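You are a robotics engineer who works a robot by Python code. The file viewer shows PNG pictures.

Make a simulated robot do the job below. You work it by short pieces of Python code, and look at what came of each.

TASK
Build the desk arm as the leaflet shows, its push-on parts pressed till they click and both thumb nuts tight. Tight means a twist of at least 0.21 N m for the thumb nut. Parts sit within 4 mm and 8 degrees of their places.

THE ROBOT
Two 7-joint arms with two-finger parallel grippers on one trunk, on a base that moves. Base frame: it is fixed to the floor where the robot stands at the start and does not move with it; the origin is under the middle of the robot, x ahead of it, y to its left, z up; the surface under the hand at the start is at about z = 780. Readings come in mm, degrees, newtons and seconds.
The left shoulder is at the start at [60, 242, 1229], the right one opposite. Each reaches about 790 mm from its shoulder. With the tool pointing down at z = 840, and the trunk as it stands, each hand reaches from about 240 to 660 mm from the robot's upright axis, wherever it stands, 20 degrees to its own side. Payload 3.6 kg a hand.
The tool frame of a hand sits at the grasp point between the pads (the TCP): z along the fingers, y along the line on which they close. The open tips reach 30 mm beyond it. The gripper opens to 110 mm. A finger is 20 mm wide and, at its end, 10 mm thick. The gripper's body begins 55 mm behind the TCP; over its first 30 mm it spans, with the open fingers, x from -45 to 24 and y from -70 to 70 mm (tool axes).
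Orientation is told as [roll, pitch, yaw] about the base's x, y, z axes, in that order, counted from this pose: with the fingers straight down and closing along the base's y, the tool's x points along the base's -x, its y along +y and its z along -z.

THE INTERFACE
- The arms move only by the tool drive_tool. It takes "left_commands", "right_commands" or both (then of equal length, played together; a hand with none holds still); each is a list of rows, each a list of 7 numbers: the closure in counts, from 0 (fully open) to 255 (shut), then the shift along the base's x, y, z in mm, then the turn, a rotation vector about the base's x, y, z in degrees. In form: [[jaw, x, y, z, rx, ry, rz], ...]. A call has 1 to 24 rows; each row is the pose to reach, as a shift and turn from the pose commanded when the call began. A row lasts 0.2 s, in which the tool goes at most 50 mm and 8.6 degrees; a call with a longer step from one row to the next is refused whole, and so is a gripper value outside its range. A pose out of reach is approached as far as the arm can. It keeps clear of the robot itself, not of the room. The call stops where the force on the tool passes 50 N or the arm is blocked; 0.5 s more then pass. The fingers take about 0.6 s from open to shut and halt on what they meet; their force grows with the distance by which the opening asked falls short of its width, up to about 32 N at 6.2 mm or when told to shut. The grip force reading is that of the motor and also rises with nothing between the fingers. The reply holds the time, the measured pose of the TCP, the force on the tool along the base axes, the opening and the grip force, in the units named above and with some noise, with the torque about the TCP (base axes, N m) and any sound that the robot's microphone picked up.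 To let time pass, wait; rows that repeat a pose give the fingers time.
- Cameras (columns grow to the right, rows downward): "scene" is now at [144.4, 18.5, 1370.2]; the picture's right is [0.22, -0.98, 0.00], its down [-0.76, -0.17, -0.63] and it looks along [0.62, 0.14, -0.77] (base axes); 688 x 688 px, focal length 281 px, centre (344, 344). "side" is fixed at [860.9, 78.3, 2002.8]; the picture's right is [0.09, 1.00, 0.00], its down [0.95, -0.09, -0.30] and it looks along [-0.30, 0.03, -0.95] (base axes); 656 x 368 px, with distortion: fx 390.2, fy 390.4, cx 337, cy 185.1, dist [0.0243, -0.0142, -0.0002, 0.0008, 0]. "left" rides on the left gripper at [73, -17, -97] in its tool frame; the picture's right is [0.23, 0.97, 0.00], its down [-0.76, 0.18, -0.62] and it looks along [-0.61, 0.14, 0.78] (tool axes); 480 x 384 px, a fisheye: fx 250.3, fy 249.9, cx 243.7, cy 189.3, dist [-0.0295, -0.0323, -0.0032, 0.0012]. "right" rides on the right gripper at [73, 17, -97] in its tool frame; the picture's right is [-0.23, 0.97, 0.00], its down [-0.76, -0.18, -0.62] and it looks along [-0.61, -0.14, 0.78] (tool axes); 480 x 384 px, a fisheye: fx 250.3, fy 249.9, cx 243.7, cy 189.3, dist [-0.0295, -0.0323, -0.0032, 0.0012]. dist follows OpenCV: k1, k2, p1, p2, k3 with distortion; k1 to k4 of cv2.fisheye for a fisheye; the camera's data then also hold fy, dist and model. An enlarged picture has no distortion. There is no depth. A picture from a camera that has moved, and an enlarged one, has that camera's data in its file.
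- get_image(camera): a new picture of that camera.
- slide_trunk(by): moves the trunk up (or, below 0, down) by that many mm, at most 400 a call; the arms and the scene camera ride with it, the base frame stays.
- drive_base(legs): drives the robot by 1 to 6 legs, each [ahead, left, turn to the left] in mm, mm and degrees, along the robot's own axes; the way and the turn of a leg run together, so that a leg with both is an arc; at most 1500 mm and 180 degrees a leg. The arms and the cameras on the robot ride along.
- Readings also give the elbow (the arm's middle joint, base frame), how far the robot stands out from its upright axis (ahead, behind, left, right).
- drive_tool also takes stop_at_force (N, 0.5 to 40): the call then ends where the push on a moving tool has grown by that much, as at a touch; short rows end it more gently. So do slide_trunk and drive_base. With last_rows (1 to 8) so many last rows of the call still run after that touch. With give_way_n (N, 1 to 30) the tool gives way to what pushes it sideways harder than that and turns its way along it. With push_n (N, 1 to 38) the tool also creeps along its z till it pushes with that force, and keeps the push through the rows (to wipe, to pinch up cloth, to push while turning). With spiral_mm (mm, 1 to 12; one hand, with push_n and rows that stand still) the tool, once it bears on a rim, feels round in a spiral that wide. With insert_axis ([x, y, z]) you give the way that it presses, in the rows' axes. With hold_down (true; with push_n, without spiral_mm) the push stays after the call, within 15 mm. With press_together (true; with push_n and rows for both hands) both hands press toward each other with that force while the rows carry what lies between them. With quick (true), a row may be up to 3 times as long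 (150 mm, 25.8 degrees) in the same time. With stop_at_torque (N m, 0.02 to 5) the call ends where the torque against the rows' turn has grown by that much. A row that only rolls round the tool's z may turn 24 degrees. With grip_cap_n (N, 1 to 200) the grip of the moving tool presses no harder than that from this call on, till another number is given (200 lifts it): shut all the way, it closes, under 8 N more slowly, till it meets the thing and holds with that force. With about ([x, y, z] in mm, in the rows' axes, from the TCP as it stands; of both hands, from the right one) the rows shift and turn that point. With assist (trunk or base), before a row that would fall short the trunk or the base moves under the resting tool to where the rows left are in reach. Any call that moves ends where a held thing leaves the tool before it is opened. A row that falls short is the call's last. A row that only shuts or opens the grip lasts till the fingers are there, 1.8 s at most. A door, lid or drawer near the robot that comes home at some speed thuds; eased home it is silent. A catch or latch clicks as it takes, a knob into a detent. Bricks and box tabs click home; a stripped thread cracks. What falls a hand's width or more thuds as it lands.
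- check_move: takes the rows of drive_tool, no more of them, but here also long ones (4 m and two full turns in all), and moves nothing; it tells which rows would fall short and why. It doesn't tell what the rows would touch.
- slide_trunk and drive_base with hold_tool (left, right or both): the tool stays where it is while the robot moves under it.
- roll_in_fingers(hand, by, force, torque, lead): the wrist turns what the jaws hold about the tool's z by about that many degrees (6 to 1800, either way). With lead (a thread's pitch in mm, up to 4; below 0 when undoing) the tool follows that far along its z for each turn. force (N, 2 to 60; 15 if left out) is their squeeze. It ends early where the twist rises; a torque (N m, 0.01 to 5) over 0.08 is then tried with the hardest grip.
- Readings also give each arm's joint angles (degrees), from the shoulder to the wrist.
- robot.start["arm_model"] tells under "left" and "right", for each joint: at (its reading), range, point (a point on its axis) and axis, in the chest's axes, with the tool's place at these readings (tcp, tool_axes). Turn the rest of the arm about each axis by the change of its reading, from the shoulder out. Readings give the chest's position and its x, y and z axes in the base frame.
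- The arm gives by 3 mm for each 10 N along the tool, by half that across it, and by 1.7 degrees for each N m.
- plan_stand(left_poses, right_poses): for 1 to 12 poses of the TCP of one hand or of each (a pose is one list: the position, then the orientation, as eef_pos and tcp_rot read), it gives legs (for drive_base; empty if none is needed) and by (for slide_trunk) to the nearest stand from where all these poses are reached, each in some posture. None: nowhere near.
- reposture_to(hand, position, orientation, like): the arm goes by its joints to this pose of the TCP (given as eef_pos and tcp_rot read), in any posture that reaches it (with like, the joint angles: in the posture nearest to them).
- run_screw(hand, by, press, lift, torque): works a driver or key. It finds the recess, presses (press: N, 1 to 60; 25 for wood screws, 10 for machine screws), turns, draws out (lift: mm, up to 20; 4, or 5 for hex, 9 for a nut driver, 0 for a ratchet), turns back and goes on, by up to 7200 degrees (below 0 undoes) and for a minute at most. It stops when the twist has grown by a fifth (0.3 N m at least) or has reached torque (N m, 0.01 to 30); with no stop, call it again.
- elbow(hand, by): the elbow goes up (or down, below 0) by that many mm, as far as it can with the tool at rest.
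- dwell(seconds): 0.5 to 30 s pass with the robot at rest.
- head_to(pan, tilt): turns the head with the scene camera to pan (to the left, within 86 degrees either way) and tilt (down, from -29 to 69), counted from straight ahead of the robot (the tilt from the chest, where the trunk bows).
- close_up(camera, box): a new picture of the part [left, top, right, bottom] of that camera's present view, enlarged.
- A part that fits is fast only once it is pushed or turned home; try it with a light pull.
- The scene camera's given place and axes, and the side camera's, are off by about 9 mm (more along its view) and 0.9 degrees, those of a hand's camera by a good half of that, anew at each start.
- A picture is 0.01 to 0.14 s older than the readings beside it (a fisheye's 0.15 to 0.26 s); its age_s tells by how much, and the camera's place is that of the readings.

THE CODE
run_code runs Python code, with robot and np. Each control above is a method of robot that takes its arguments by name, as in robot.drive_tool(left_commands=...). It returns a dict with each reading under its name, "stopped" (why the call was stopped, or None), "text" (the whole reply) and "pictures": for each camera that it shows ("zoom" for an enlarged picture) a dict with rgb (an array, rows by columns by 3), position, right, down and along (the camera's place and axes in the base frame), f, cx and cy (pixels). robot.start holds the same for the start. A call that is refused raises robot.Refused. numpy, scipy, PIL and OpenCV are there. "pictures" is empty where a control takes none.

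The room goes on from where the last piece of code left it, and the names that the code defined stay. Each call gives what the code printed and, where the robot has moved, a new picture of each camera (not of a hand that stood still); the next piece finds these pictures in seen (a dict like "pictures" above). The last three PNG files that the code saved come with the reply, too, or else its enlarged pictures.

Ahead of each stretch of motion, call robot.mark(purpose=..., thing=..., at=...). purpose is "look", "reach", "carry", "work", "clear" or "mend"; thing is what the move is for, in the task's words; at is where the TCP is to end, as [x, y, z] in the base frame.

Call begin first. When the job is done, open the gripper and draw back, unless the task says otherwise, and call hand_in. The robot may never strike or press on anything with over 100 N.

Request:
begin()

```text
The code runs in /workdir/runs/start0.
time_s: 0.0
left_eef_pos: [279.2, 426.0, 1224.9]
left_tcp_rot: [0.1, 0.0, 0.0]
left_contact_force: [-0.3, -0.2, 0.0]
left_ft_torque: [-0.03, -0.01, 0.0]
left_width: 110.0
left_grasp_force: 0.1
left_joint angles: [29.8, 140.0, -17.5, 122.2, 163.9, -93.5, 36.7]
left_elbow: [-9.0, 449.2, 1451.1]
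right_eef_pos: [411.6, 0.3, 1233.4]
right_tcp_rot: [0.0, 0.0, 0.0]
right_contact_force: [0.3, -0.7, 0.5]
right_ft_torque: [-0.02, 0.01, 0.01]
right_width: 110.2
right_grasp_force: 0.0
right_joint angles: [132.0, 10.9, -98.4, 89.0, -90.3, 109.5, -139.9]
right_elbow: [316.0, -276.3, 1404.7]
trunk travel left (down, up): [-344.0, 419.0]
robot x, y, heading: [-3.3, 3.4, 0.0]
stands out: [470.0, 322.0, 519.0, 333.0]
chest position: [39.6, -0.6, 1229.4]
chest axes: [[0.9938, 0.0, -0.1112], [0.0, 1.0, -0.0002], [0.1112, 0.0002, 0.9938]]
head pan, tilt: [12.5, 50.7]
at 0 s; pictures: scene, right, left, side
```

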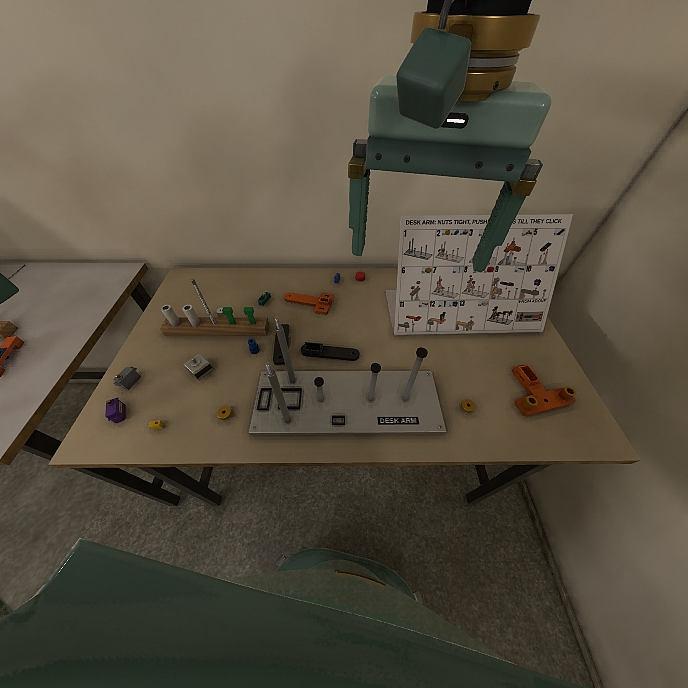

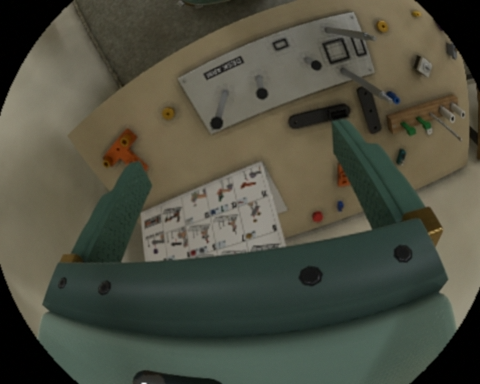

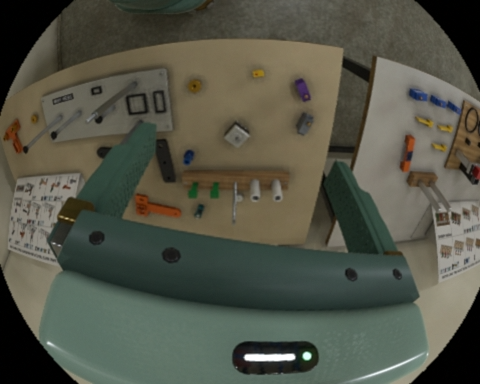

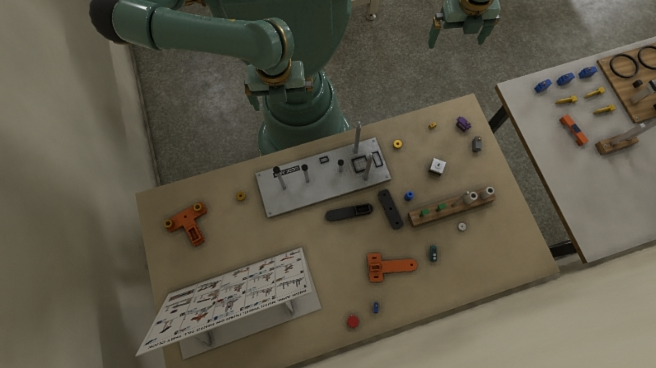

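```python
from PIL import Image
import cv2
print(robot.start.keys())
print({k:(v if k!='rgb' else v.shape) for k,v in robot.start['pictures']['scene'].items()})
r=robot.close_up(camera='scene',box=[385,205,585,345])
z=r['pictures']['zoom']; print(z['rgb'].shape,{k:v for k,v in z.items() if k!='rgb'})
print(r['text'])
print(robot.start['arm_model'])
```

```text
dict_keys(['stopped', 'text', 'time_s', 'left_eef_pos', 'left_tcp_rot', 'left_contact_force', 'left_ft_torque', 'left_width', 'left_grasp_force', 'left_joint angles', 'left_elbow', 'right_eef_pos', 'right_tcp_rot', 'right_contact_force', 'right_ft_torque', 'right_width', 'right_grasp_force', 'right_joint angles', 'right_elbow', 'trunk travel left (down, up)', 'robot x, y, heading', 'stands out', 'chest position', 'chest axes', 'head pan, tilt', 'pictures', 'arm_model'])
{'position': array([ 144.4,   18.5, 1370.2]), 'right': array([ 2.165e-01, -9.763e-01,  1.000e-04]), 'down': array([-0.7554, -0.1676, -0.6335]), 'along': array([ 0.6185,  0.1371, -0.7738]), 'f': 280.6, 'cx': 344.0, 'cy': 344.0, 'age_s': 0.015, 'rgb': (688, 688, 3)}
(688, 688, 3) {'position': array([ 144.4,   18.5, 1370.2]), 'right': array([ 2.165e-01, -9.763e-01,  1.000e-04]), 'down': array([-0.7554, -0.1676, -0.6335]), 'along': array([ 0.6185,  0.1371, -0.7738]), 'f': 965.2, 'cx': -141.0, 'cy': 581.4, 'age_s': 0.015}
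3.44 times; it has an f, cx and cy of its own
{'left': {'at': [29.77, 140.05, -17.48, 122.2, 163.86, -93.5, 36.67], 'range': [[-66.0, 170.0], [-23.0, 147.0], [-147.0, 147.0], [2.0, 144.0], [-164.0, 164.0], [-164.0, 164.0], [-172.0, 172.0]], 'point': [[19.5, 173.5, 0.3], [19.5, 241.5, 0.3], [-16.1, 301.6, 62.5], [-72.4, 448.5, 216.8], [23.3, 454.4, 229.2], [216.1, 425.5, 210.5], [222.2, 425.5, 155.9]], 'axis': [[0.0, -1.0, -0.0002], [0.8679, -0.0001, 0.4968], [0.3809, -0.642, -0.6654], [0.0436, 0.7313, -0.6807], [-0.9845, 0.1473, 0.0952], [-0.5696, -0.6949, 0.439], [-0.1115, -0.0005, 0.9938]], 'slides': [False, False, False, False, False, False, False], 'tcp': [237.3, 425.6, 21.7], 'tool_axes': [[-0.9938, -0.0001, -0.1115], [-0.0001, 1.0, 0.0005], [0.1115, 0.0005, -0.9938]]}, 'right': {'at': [132.03, 10.92, -98.43, 89.0, -90.32, 109.49, -139.86], 'range': [[-66.0, 170.0], [-23.0, 147.0], [-147.0, 147.0], [2.0, 144.0], [-164.0, 164.0], [-164.0, 164.0], [-172.0, 172.0]], 'point': [[19.5, -173.9, 0.2], [19.5, -241.9, 0.2], [87.8, -259.7, 61.7], [253.9, -272.7, 205.9], [298.1, -189.6, 227.6], [347.0, 0.0, 233.2], [353.1, 0.0, 178.5]], 'axis': [[0.0, -1.0, -0.0002], [0.6698, 0.0001, -0.7425], [0.7291, -0.1896, 0.6576], [-0.6419, 0.1438, 0.7532], [0.25, 0.9678, 0.0283], [-0.4995, 0.6621, -0.5586], [0.1107, 0.0005, -0.9939]], 'slides': [False, False, False, False, False, False, False], 'tcp': [368.1, 0.1, 44.3], 'tool_axes': [[-0.9939, -0.0001, -0.1107], [-0.0001, 1.0, 0.0005], [0.1107, 0.0005, -0.9939]]}}
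at 0 s; pictures: 002_zoom.png
```

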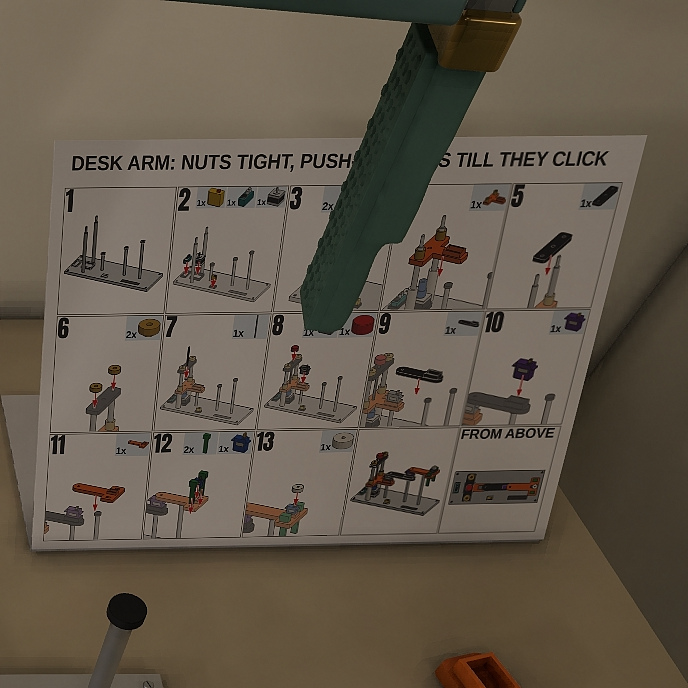

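```python
def zoom(cam,box,name=None,scale=None):
    r=robot.close_up(camera=cam,box=[int(b) for b in box]); z=r['pictures']['zoom']
    if name:
        im=Image.fromarray(z['rgb'])
        if scale: im=im.resize((int(im.width*scale),int(im.height*scale)),Image.LANCZOS)
        im.save(name)
    return z
z=zoom('scene',[398,222,478,302],'a.png',1.6)
z=zoom('scene',[490,222,570,302],'b.png',1.6)
z=zoom('scene',[394,262,474,342],'c.png',1.6)
```

```text
at 0 s; pictures: a.png, b.png, c.png
```

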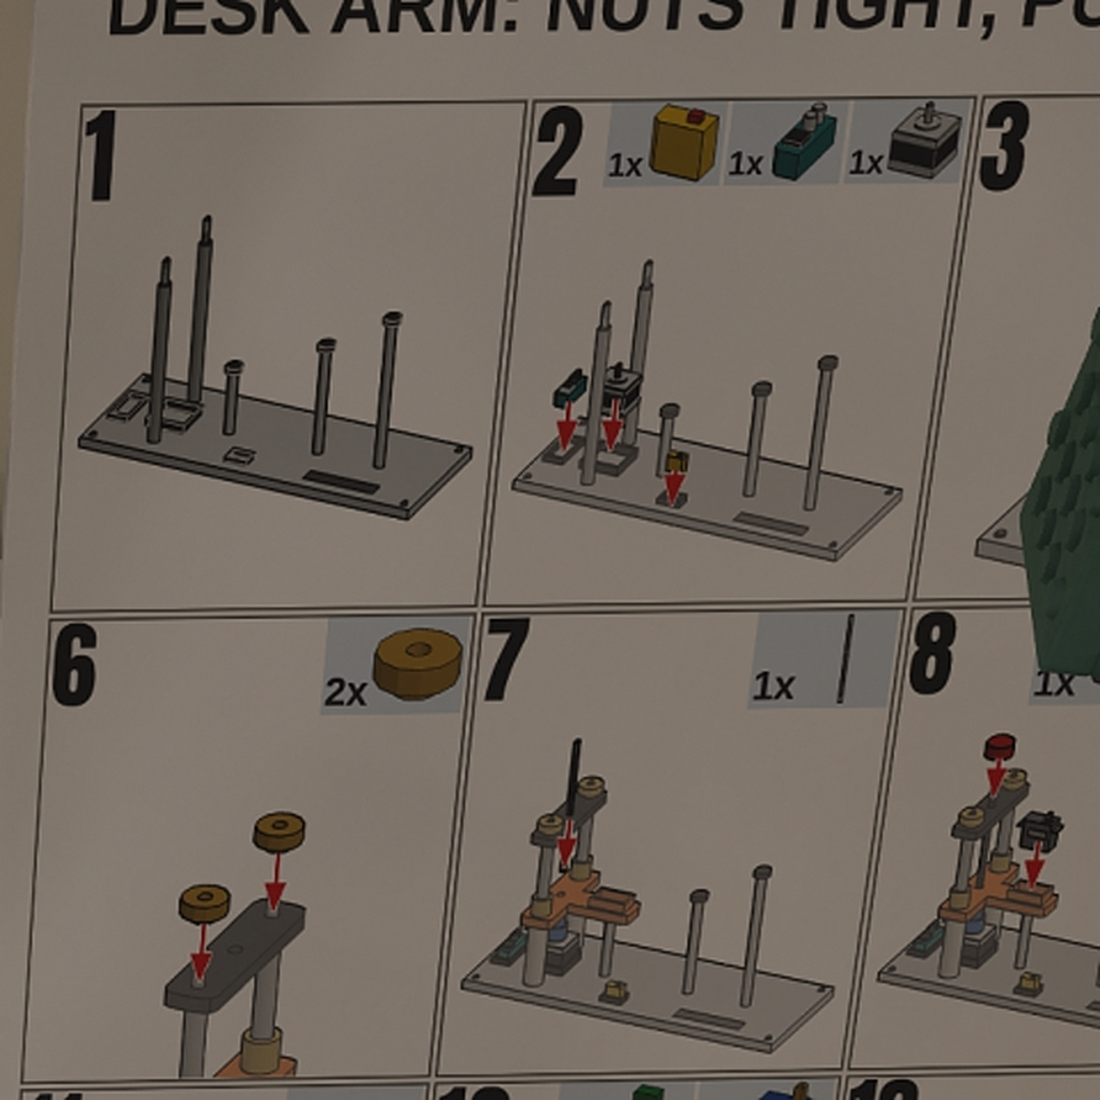

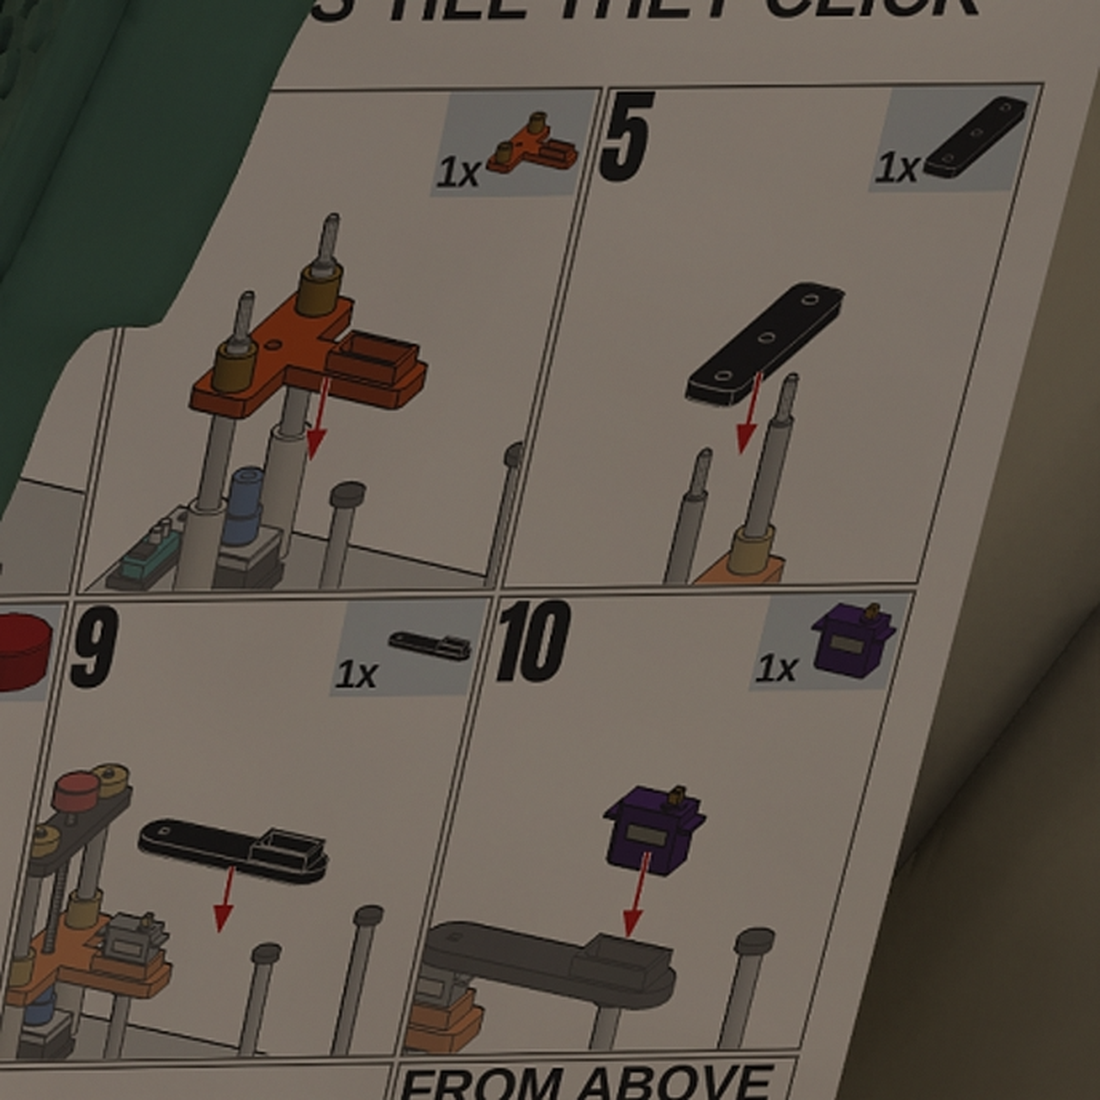

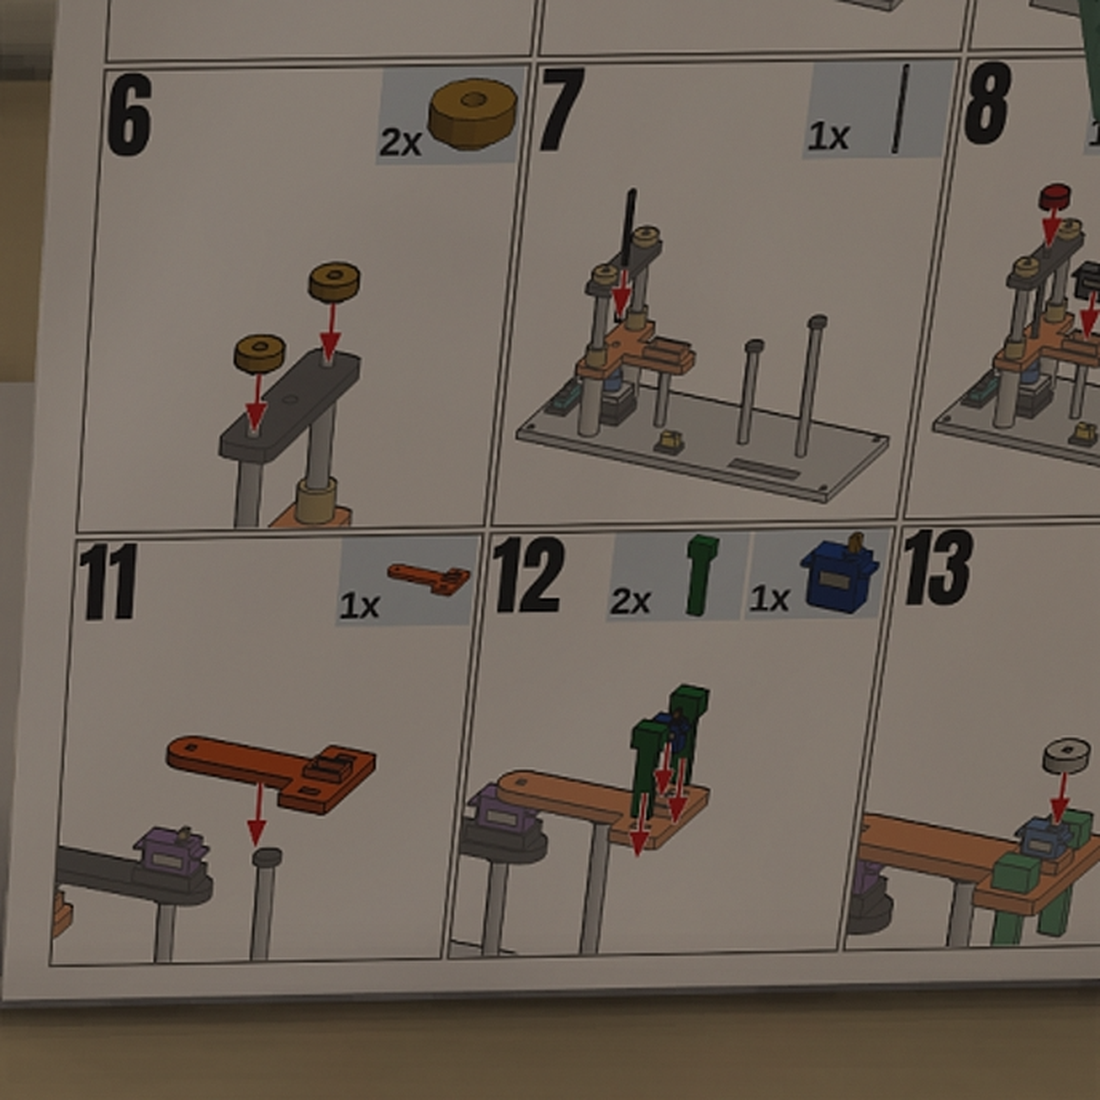

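```python
z=zoom('scene',[480,285,550,340],'a.png',1.6)
z=zoom('scene',[450,262,520,332],'b.png',1.6)
z=zoom('side',[190,245,320,345],'c.png',1.6)
```

```text
at 0 s; pictures: a.png, b.png, c.png
```

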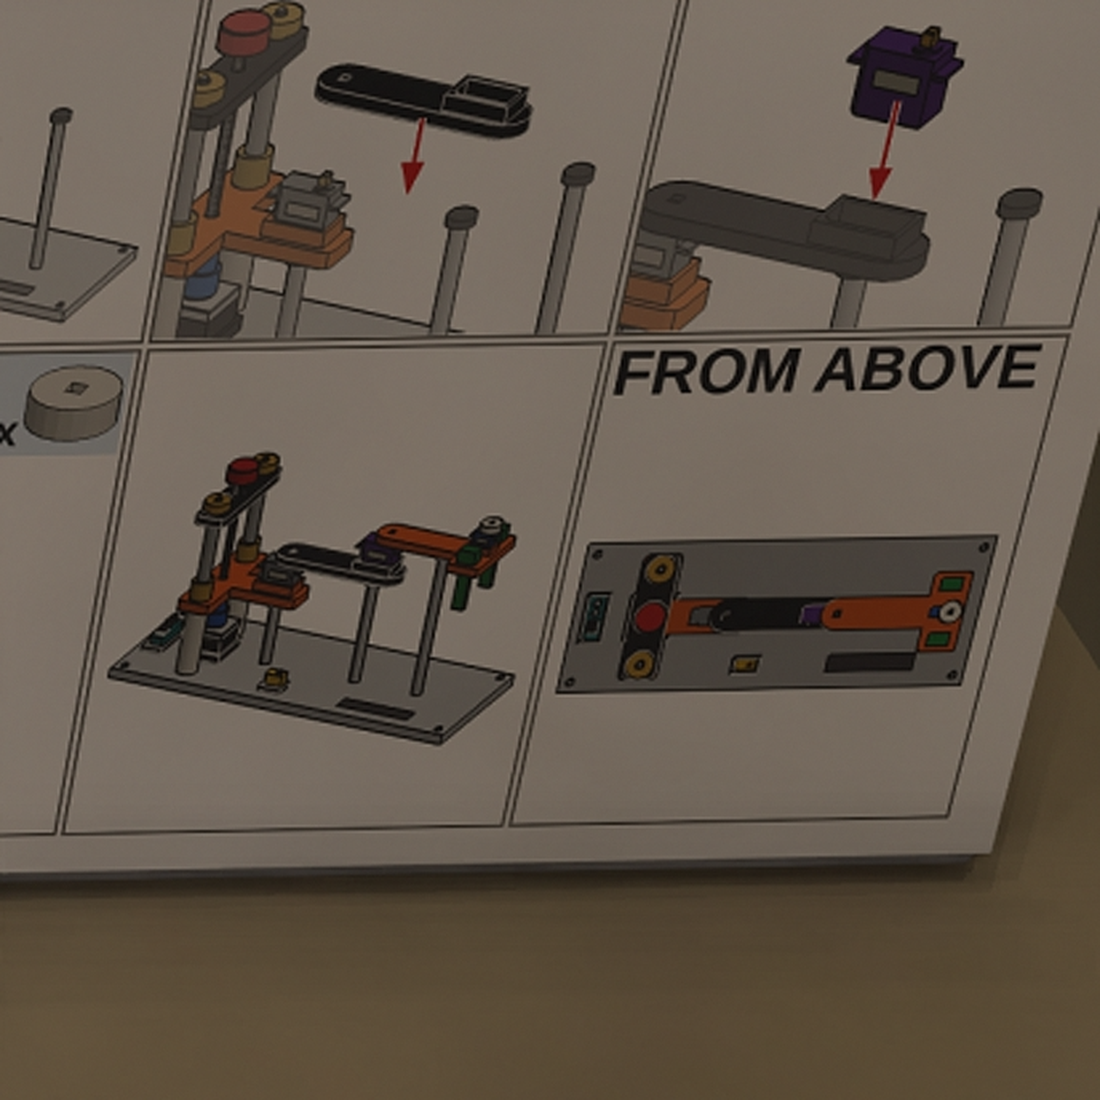

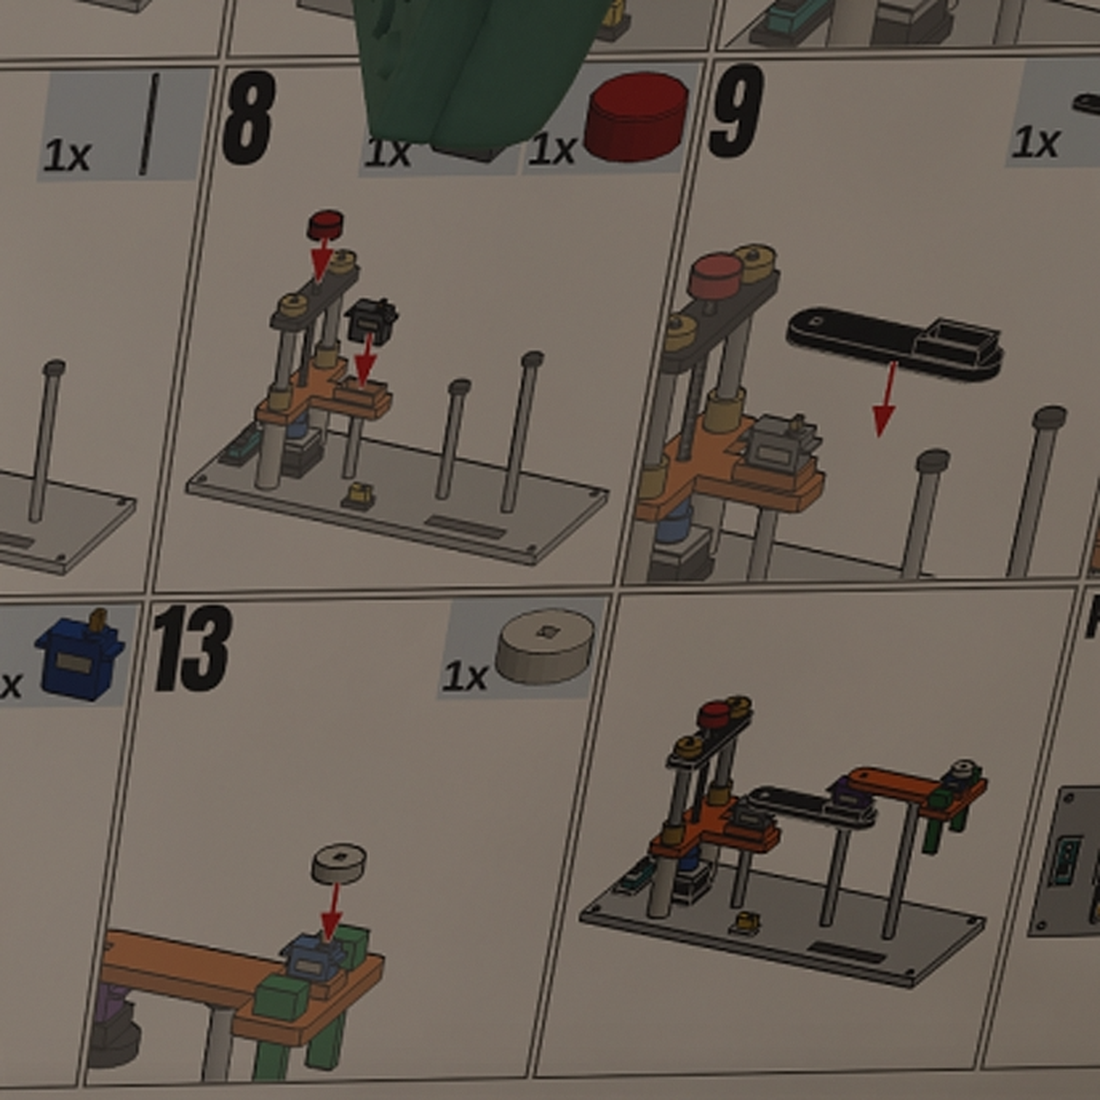

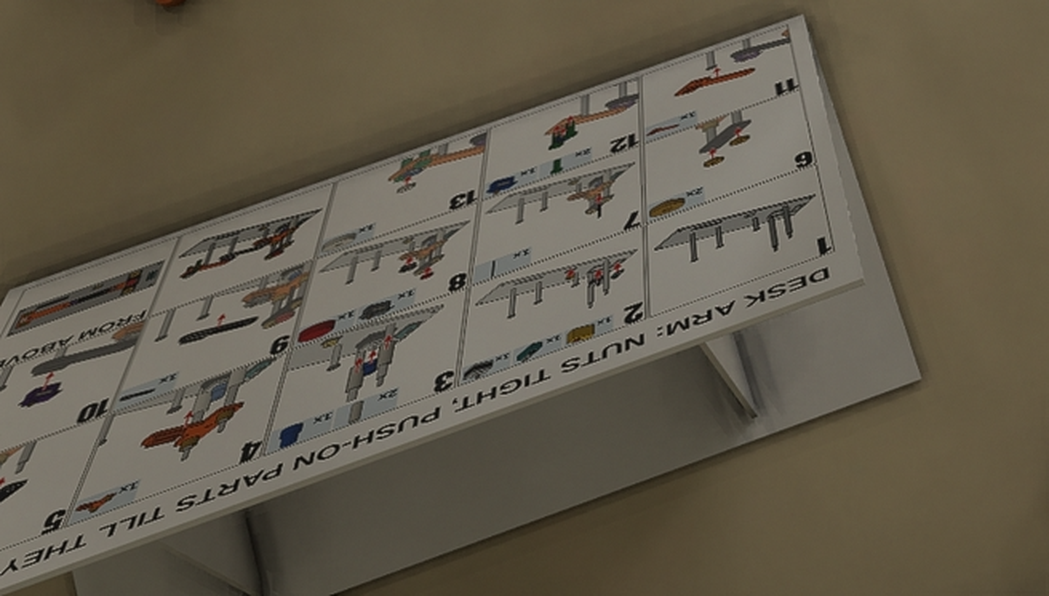

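```python
z=zoom('scene',[95,330,245,450],'a.png',1.6)
z=zoom('scene',[150,255,290,365],'b.png',1.6)
z=zoom('scene',[250,260,380,370],'c.png',1.6)
```

```text
at 0 s; pictures: a.png, b.png, c.png
```

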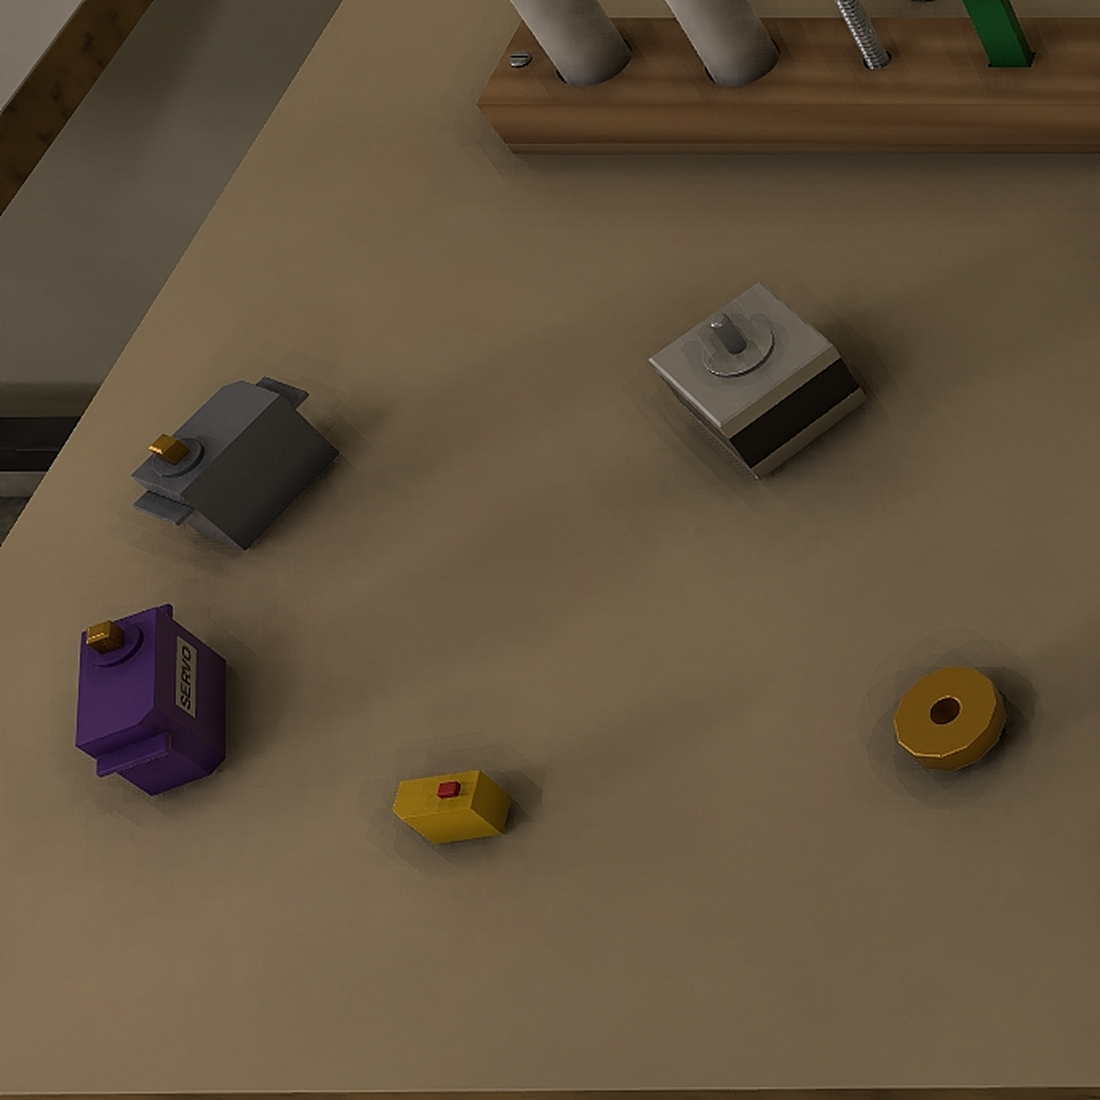

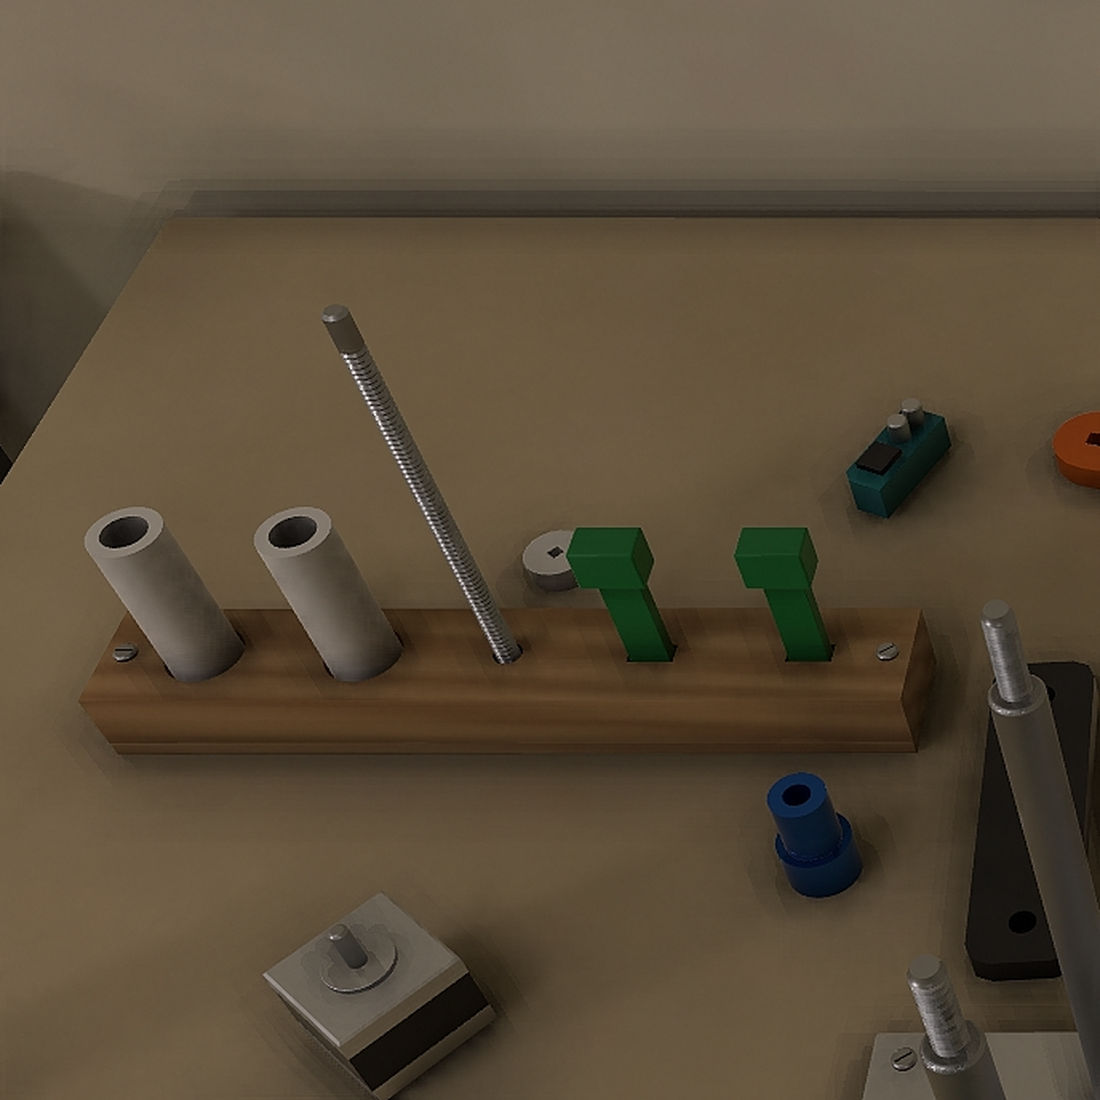

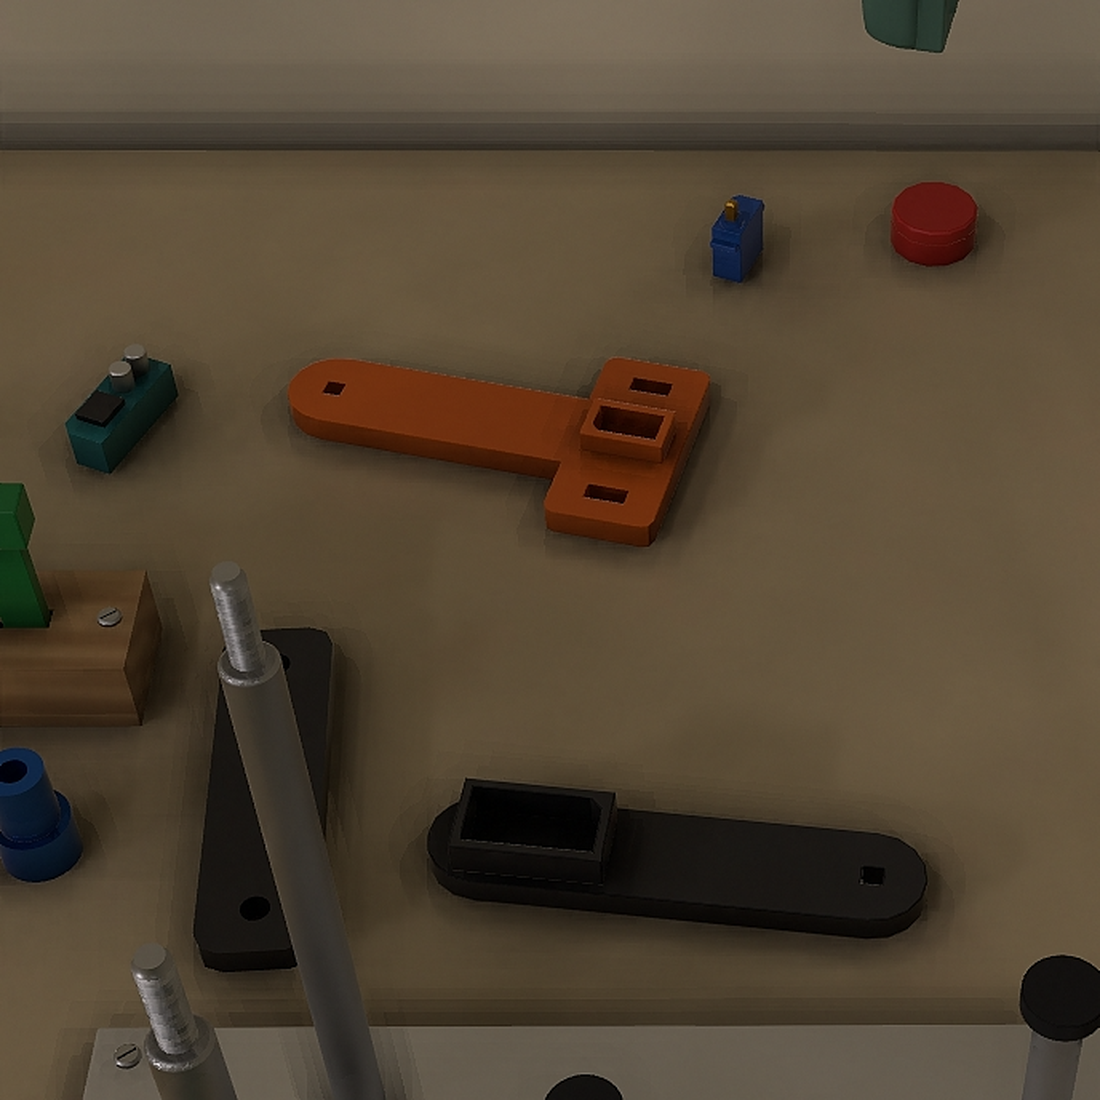

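```python
z=zoom('scene',[243,330,358,445],'a.png',1.6)
z=zoom('scene',[345,330,485,445],'b.png',1.6)
z=zoom('scene',[490,340,605,455],'c.png',1.6)
```

```text
at 0 s; pictures: a.png, b.png, c.png
```

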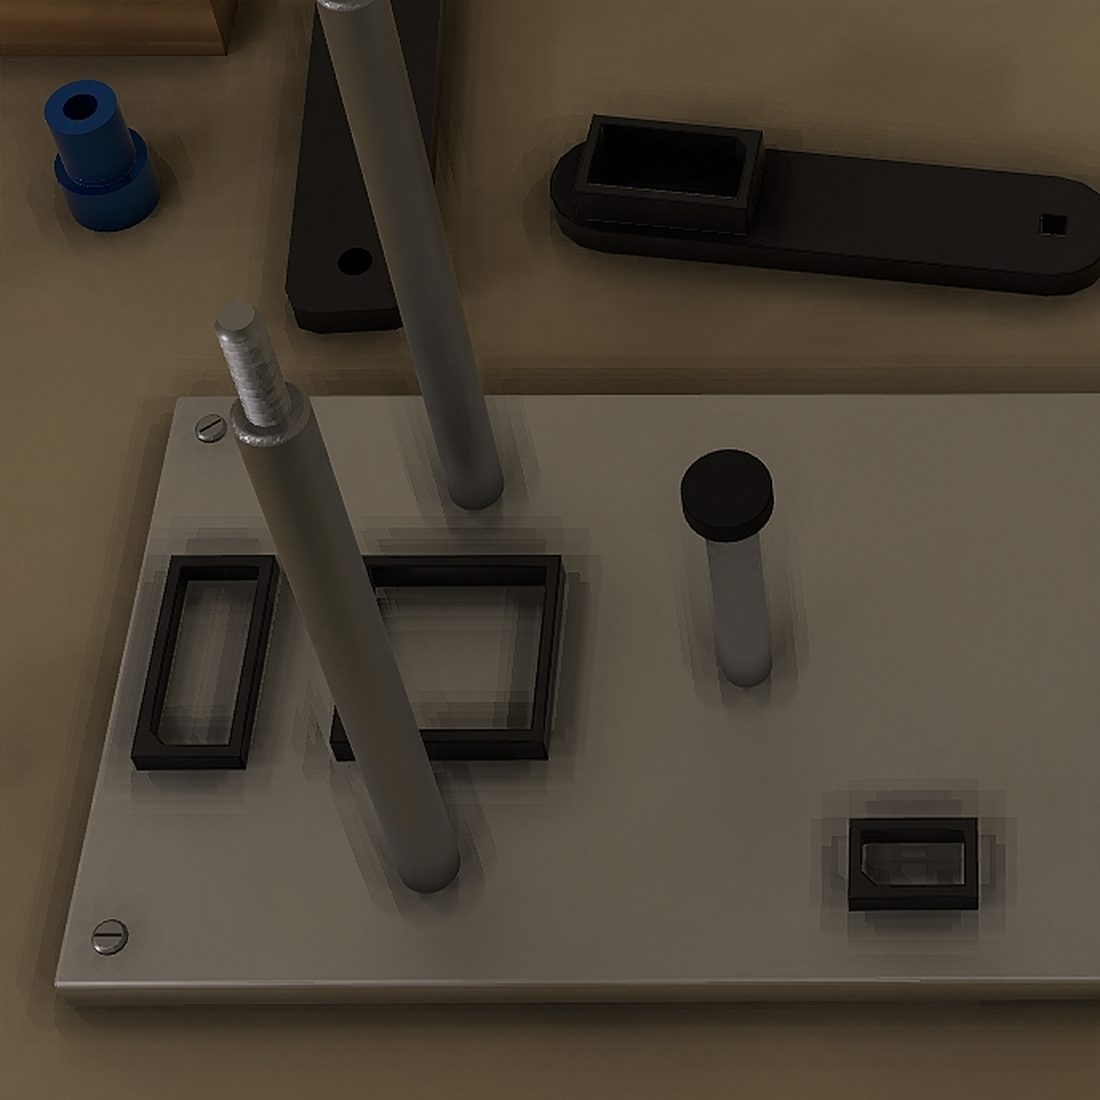

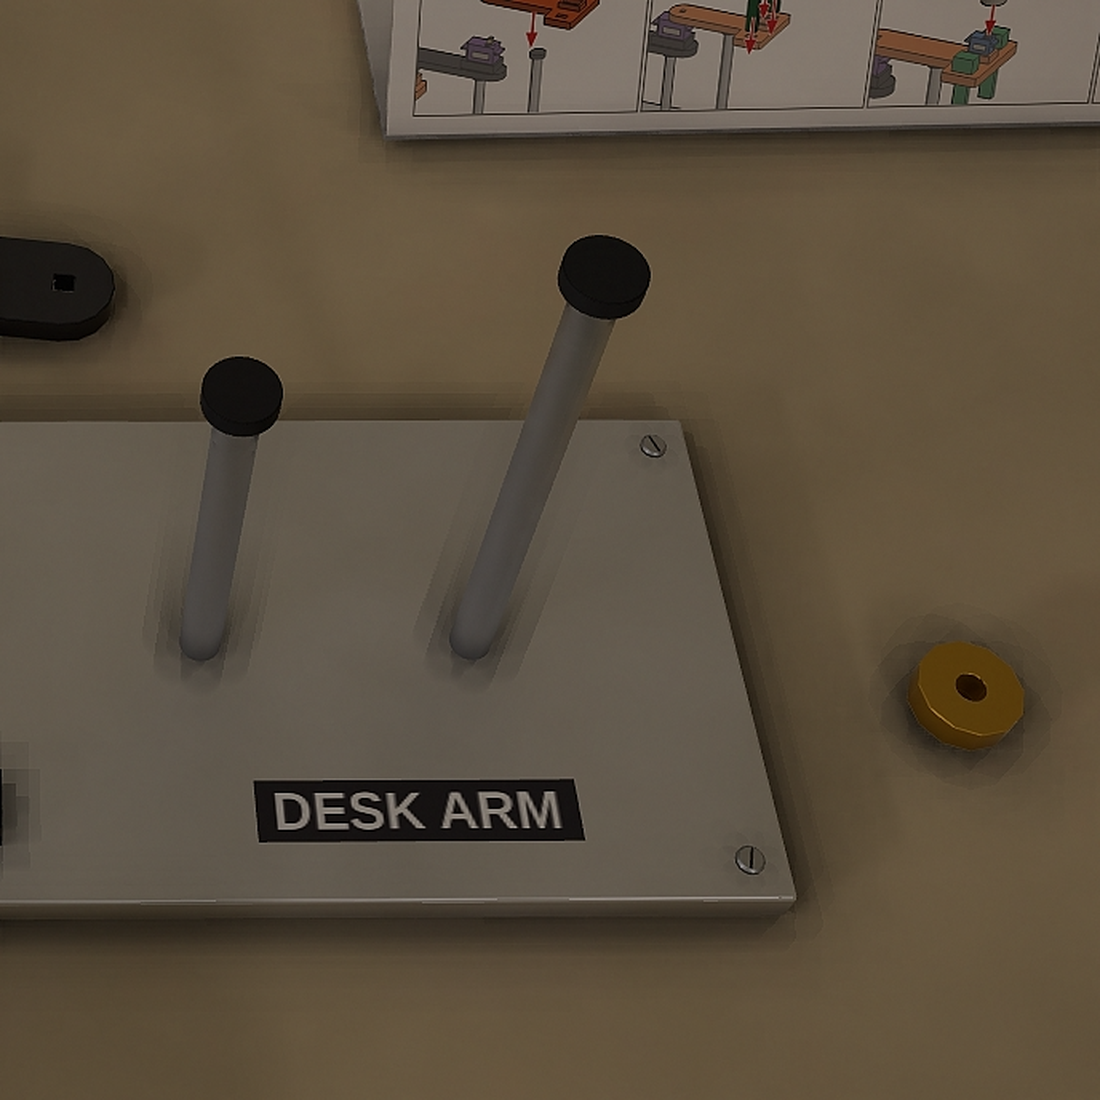

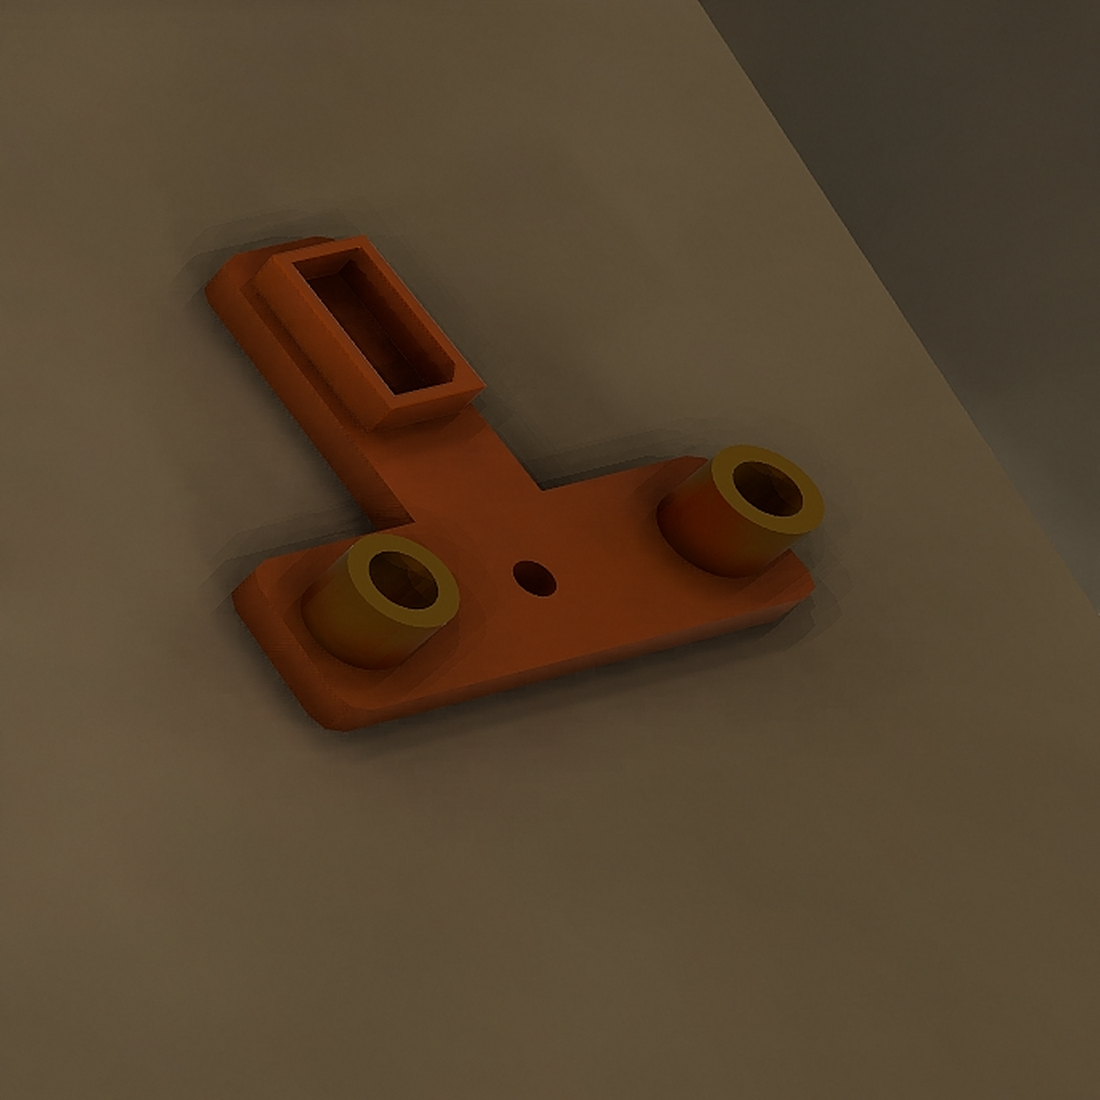

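```python
z=zoom('side',[305,115,415,195],'a.png',1.8)
z=zoom('side',[400,105,510,185],'b.png',1.8)
z=zoom('side',[315,180,505,335],'c.png',1.8)
```

```text
at 0 s; pictures: a.png, b.png, c.png
```

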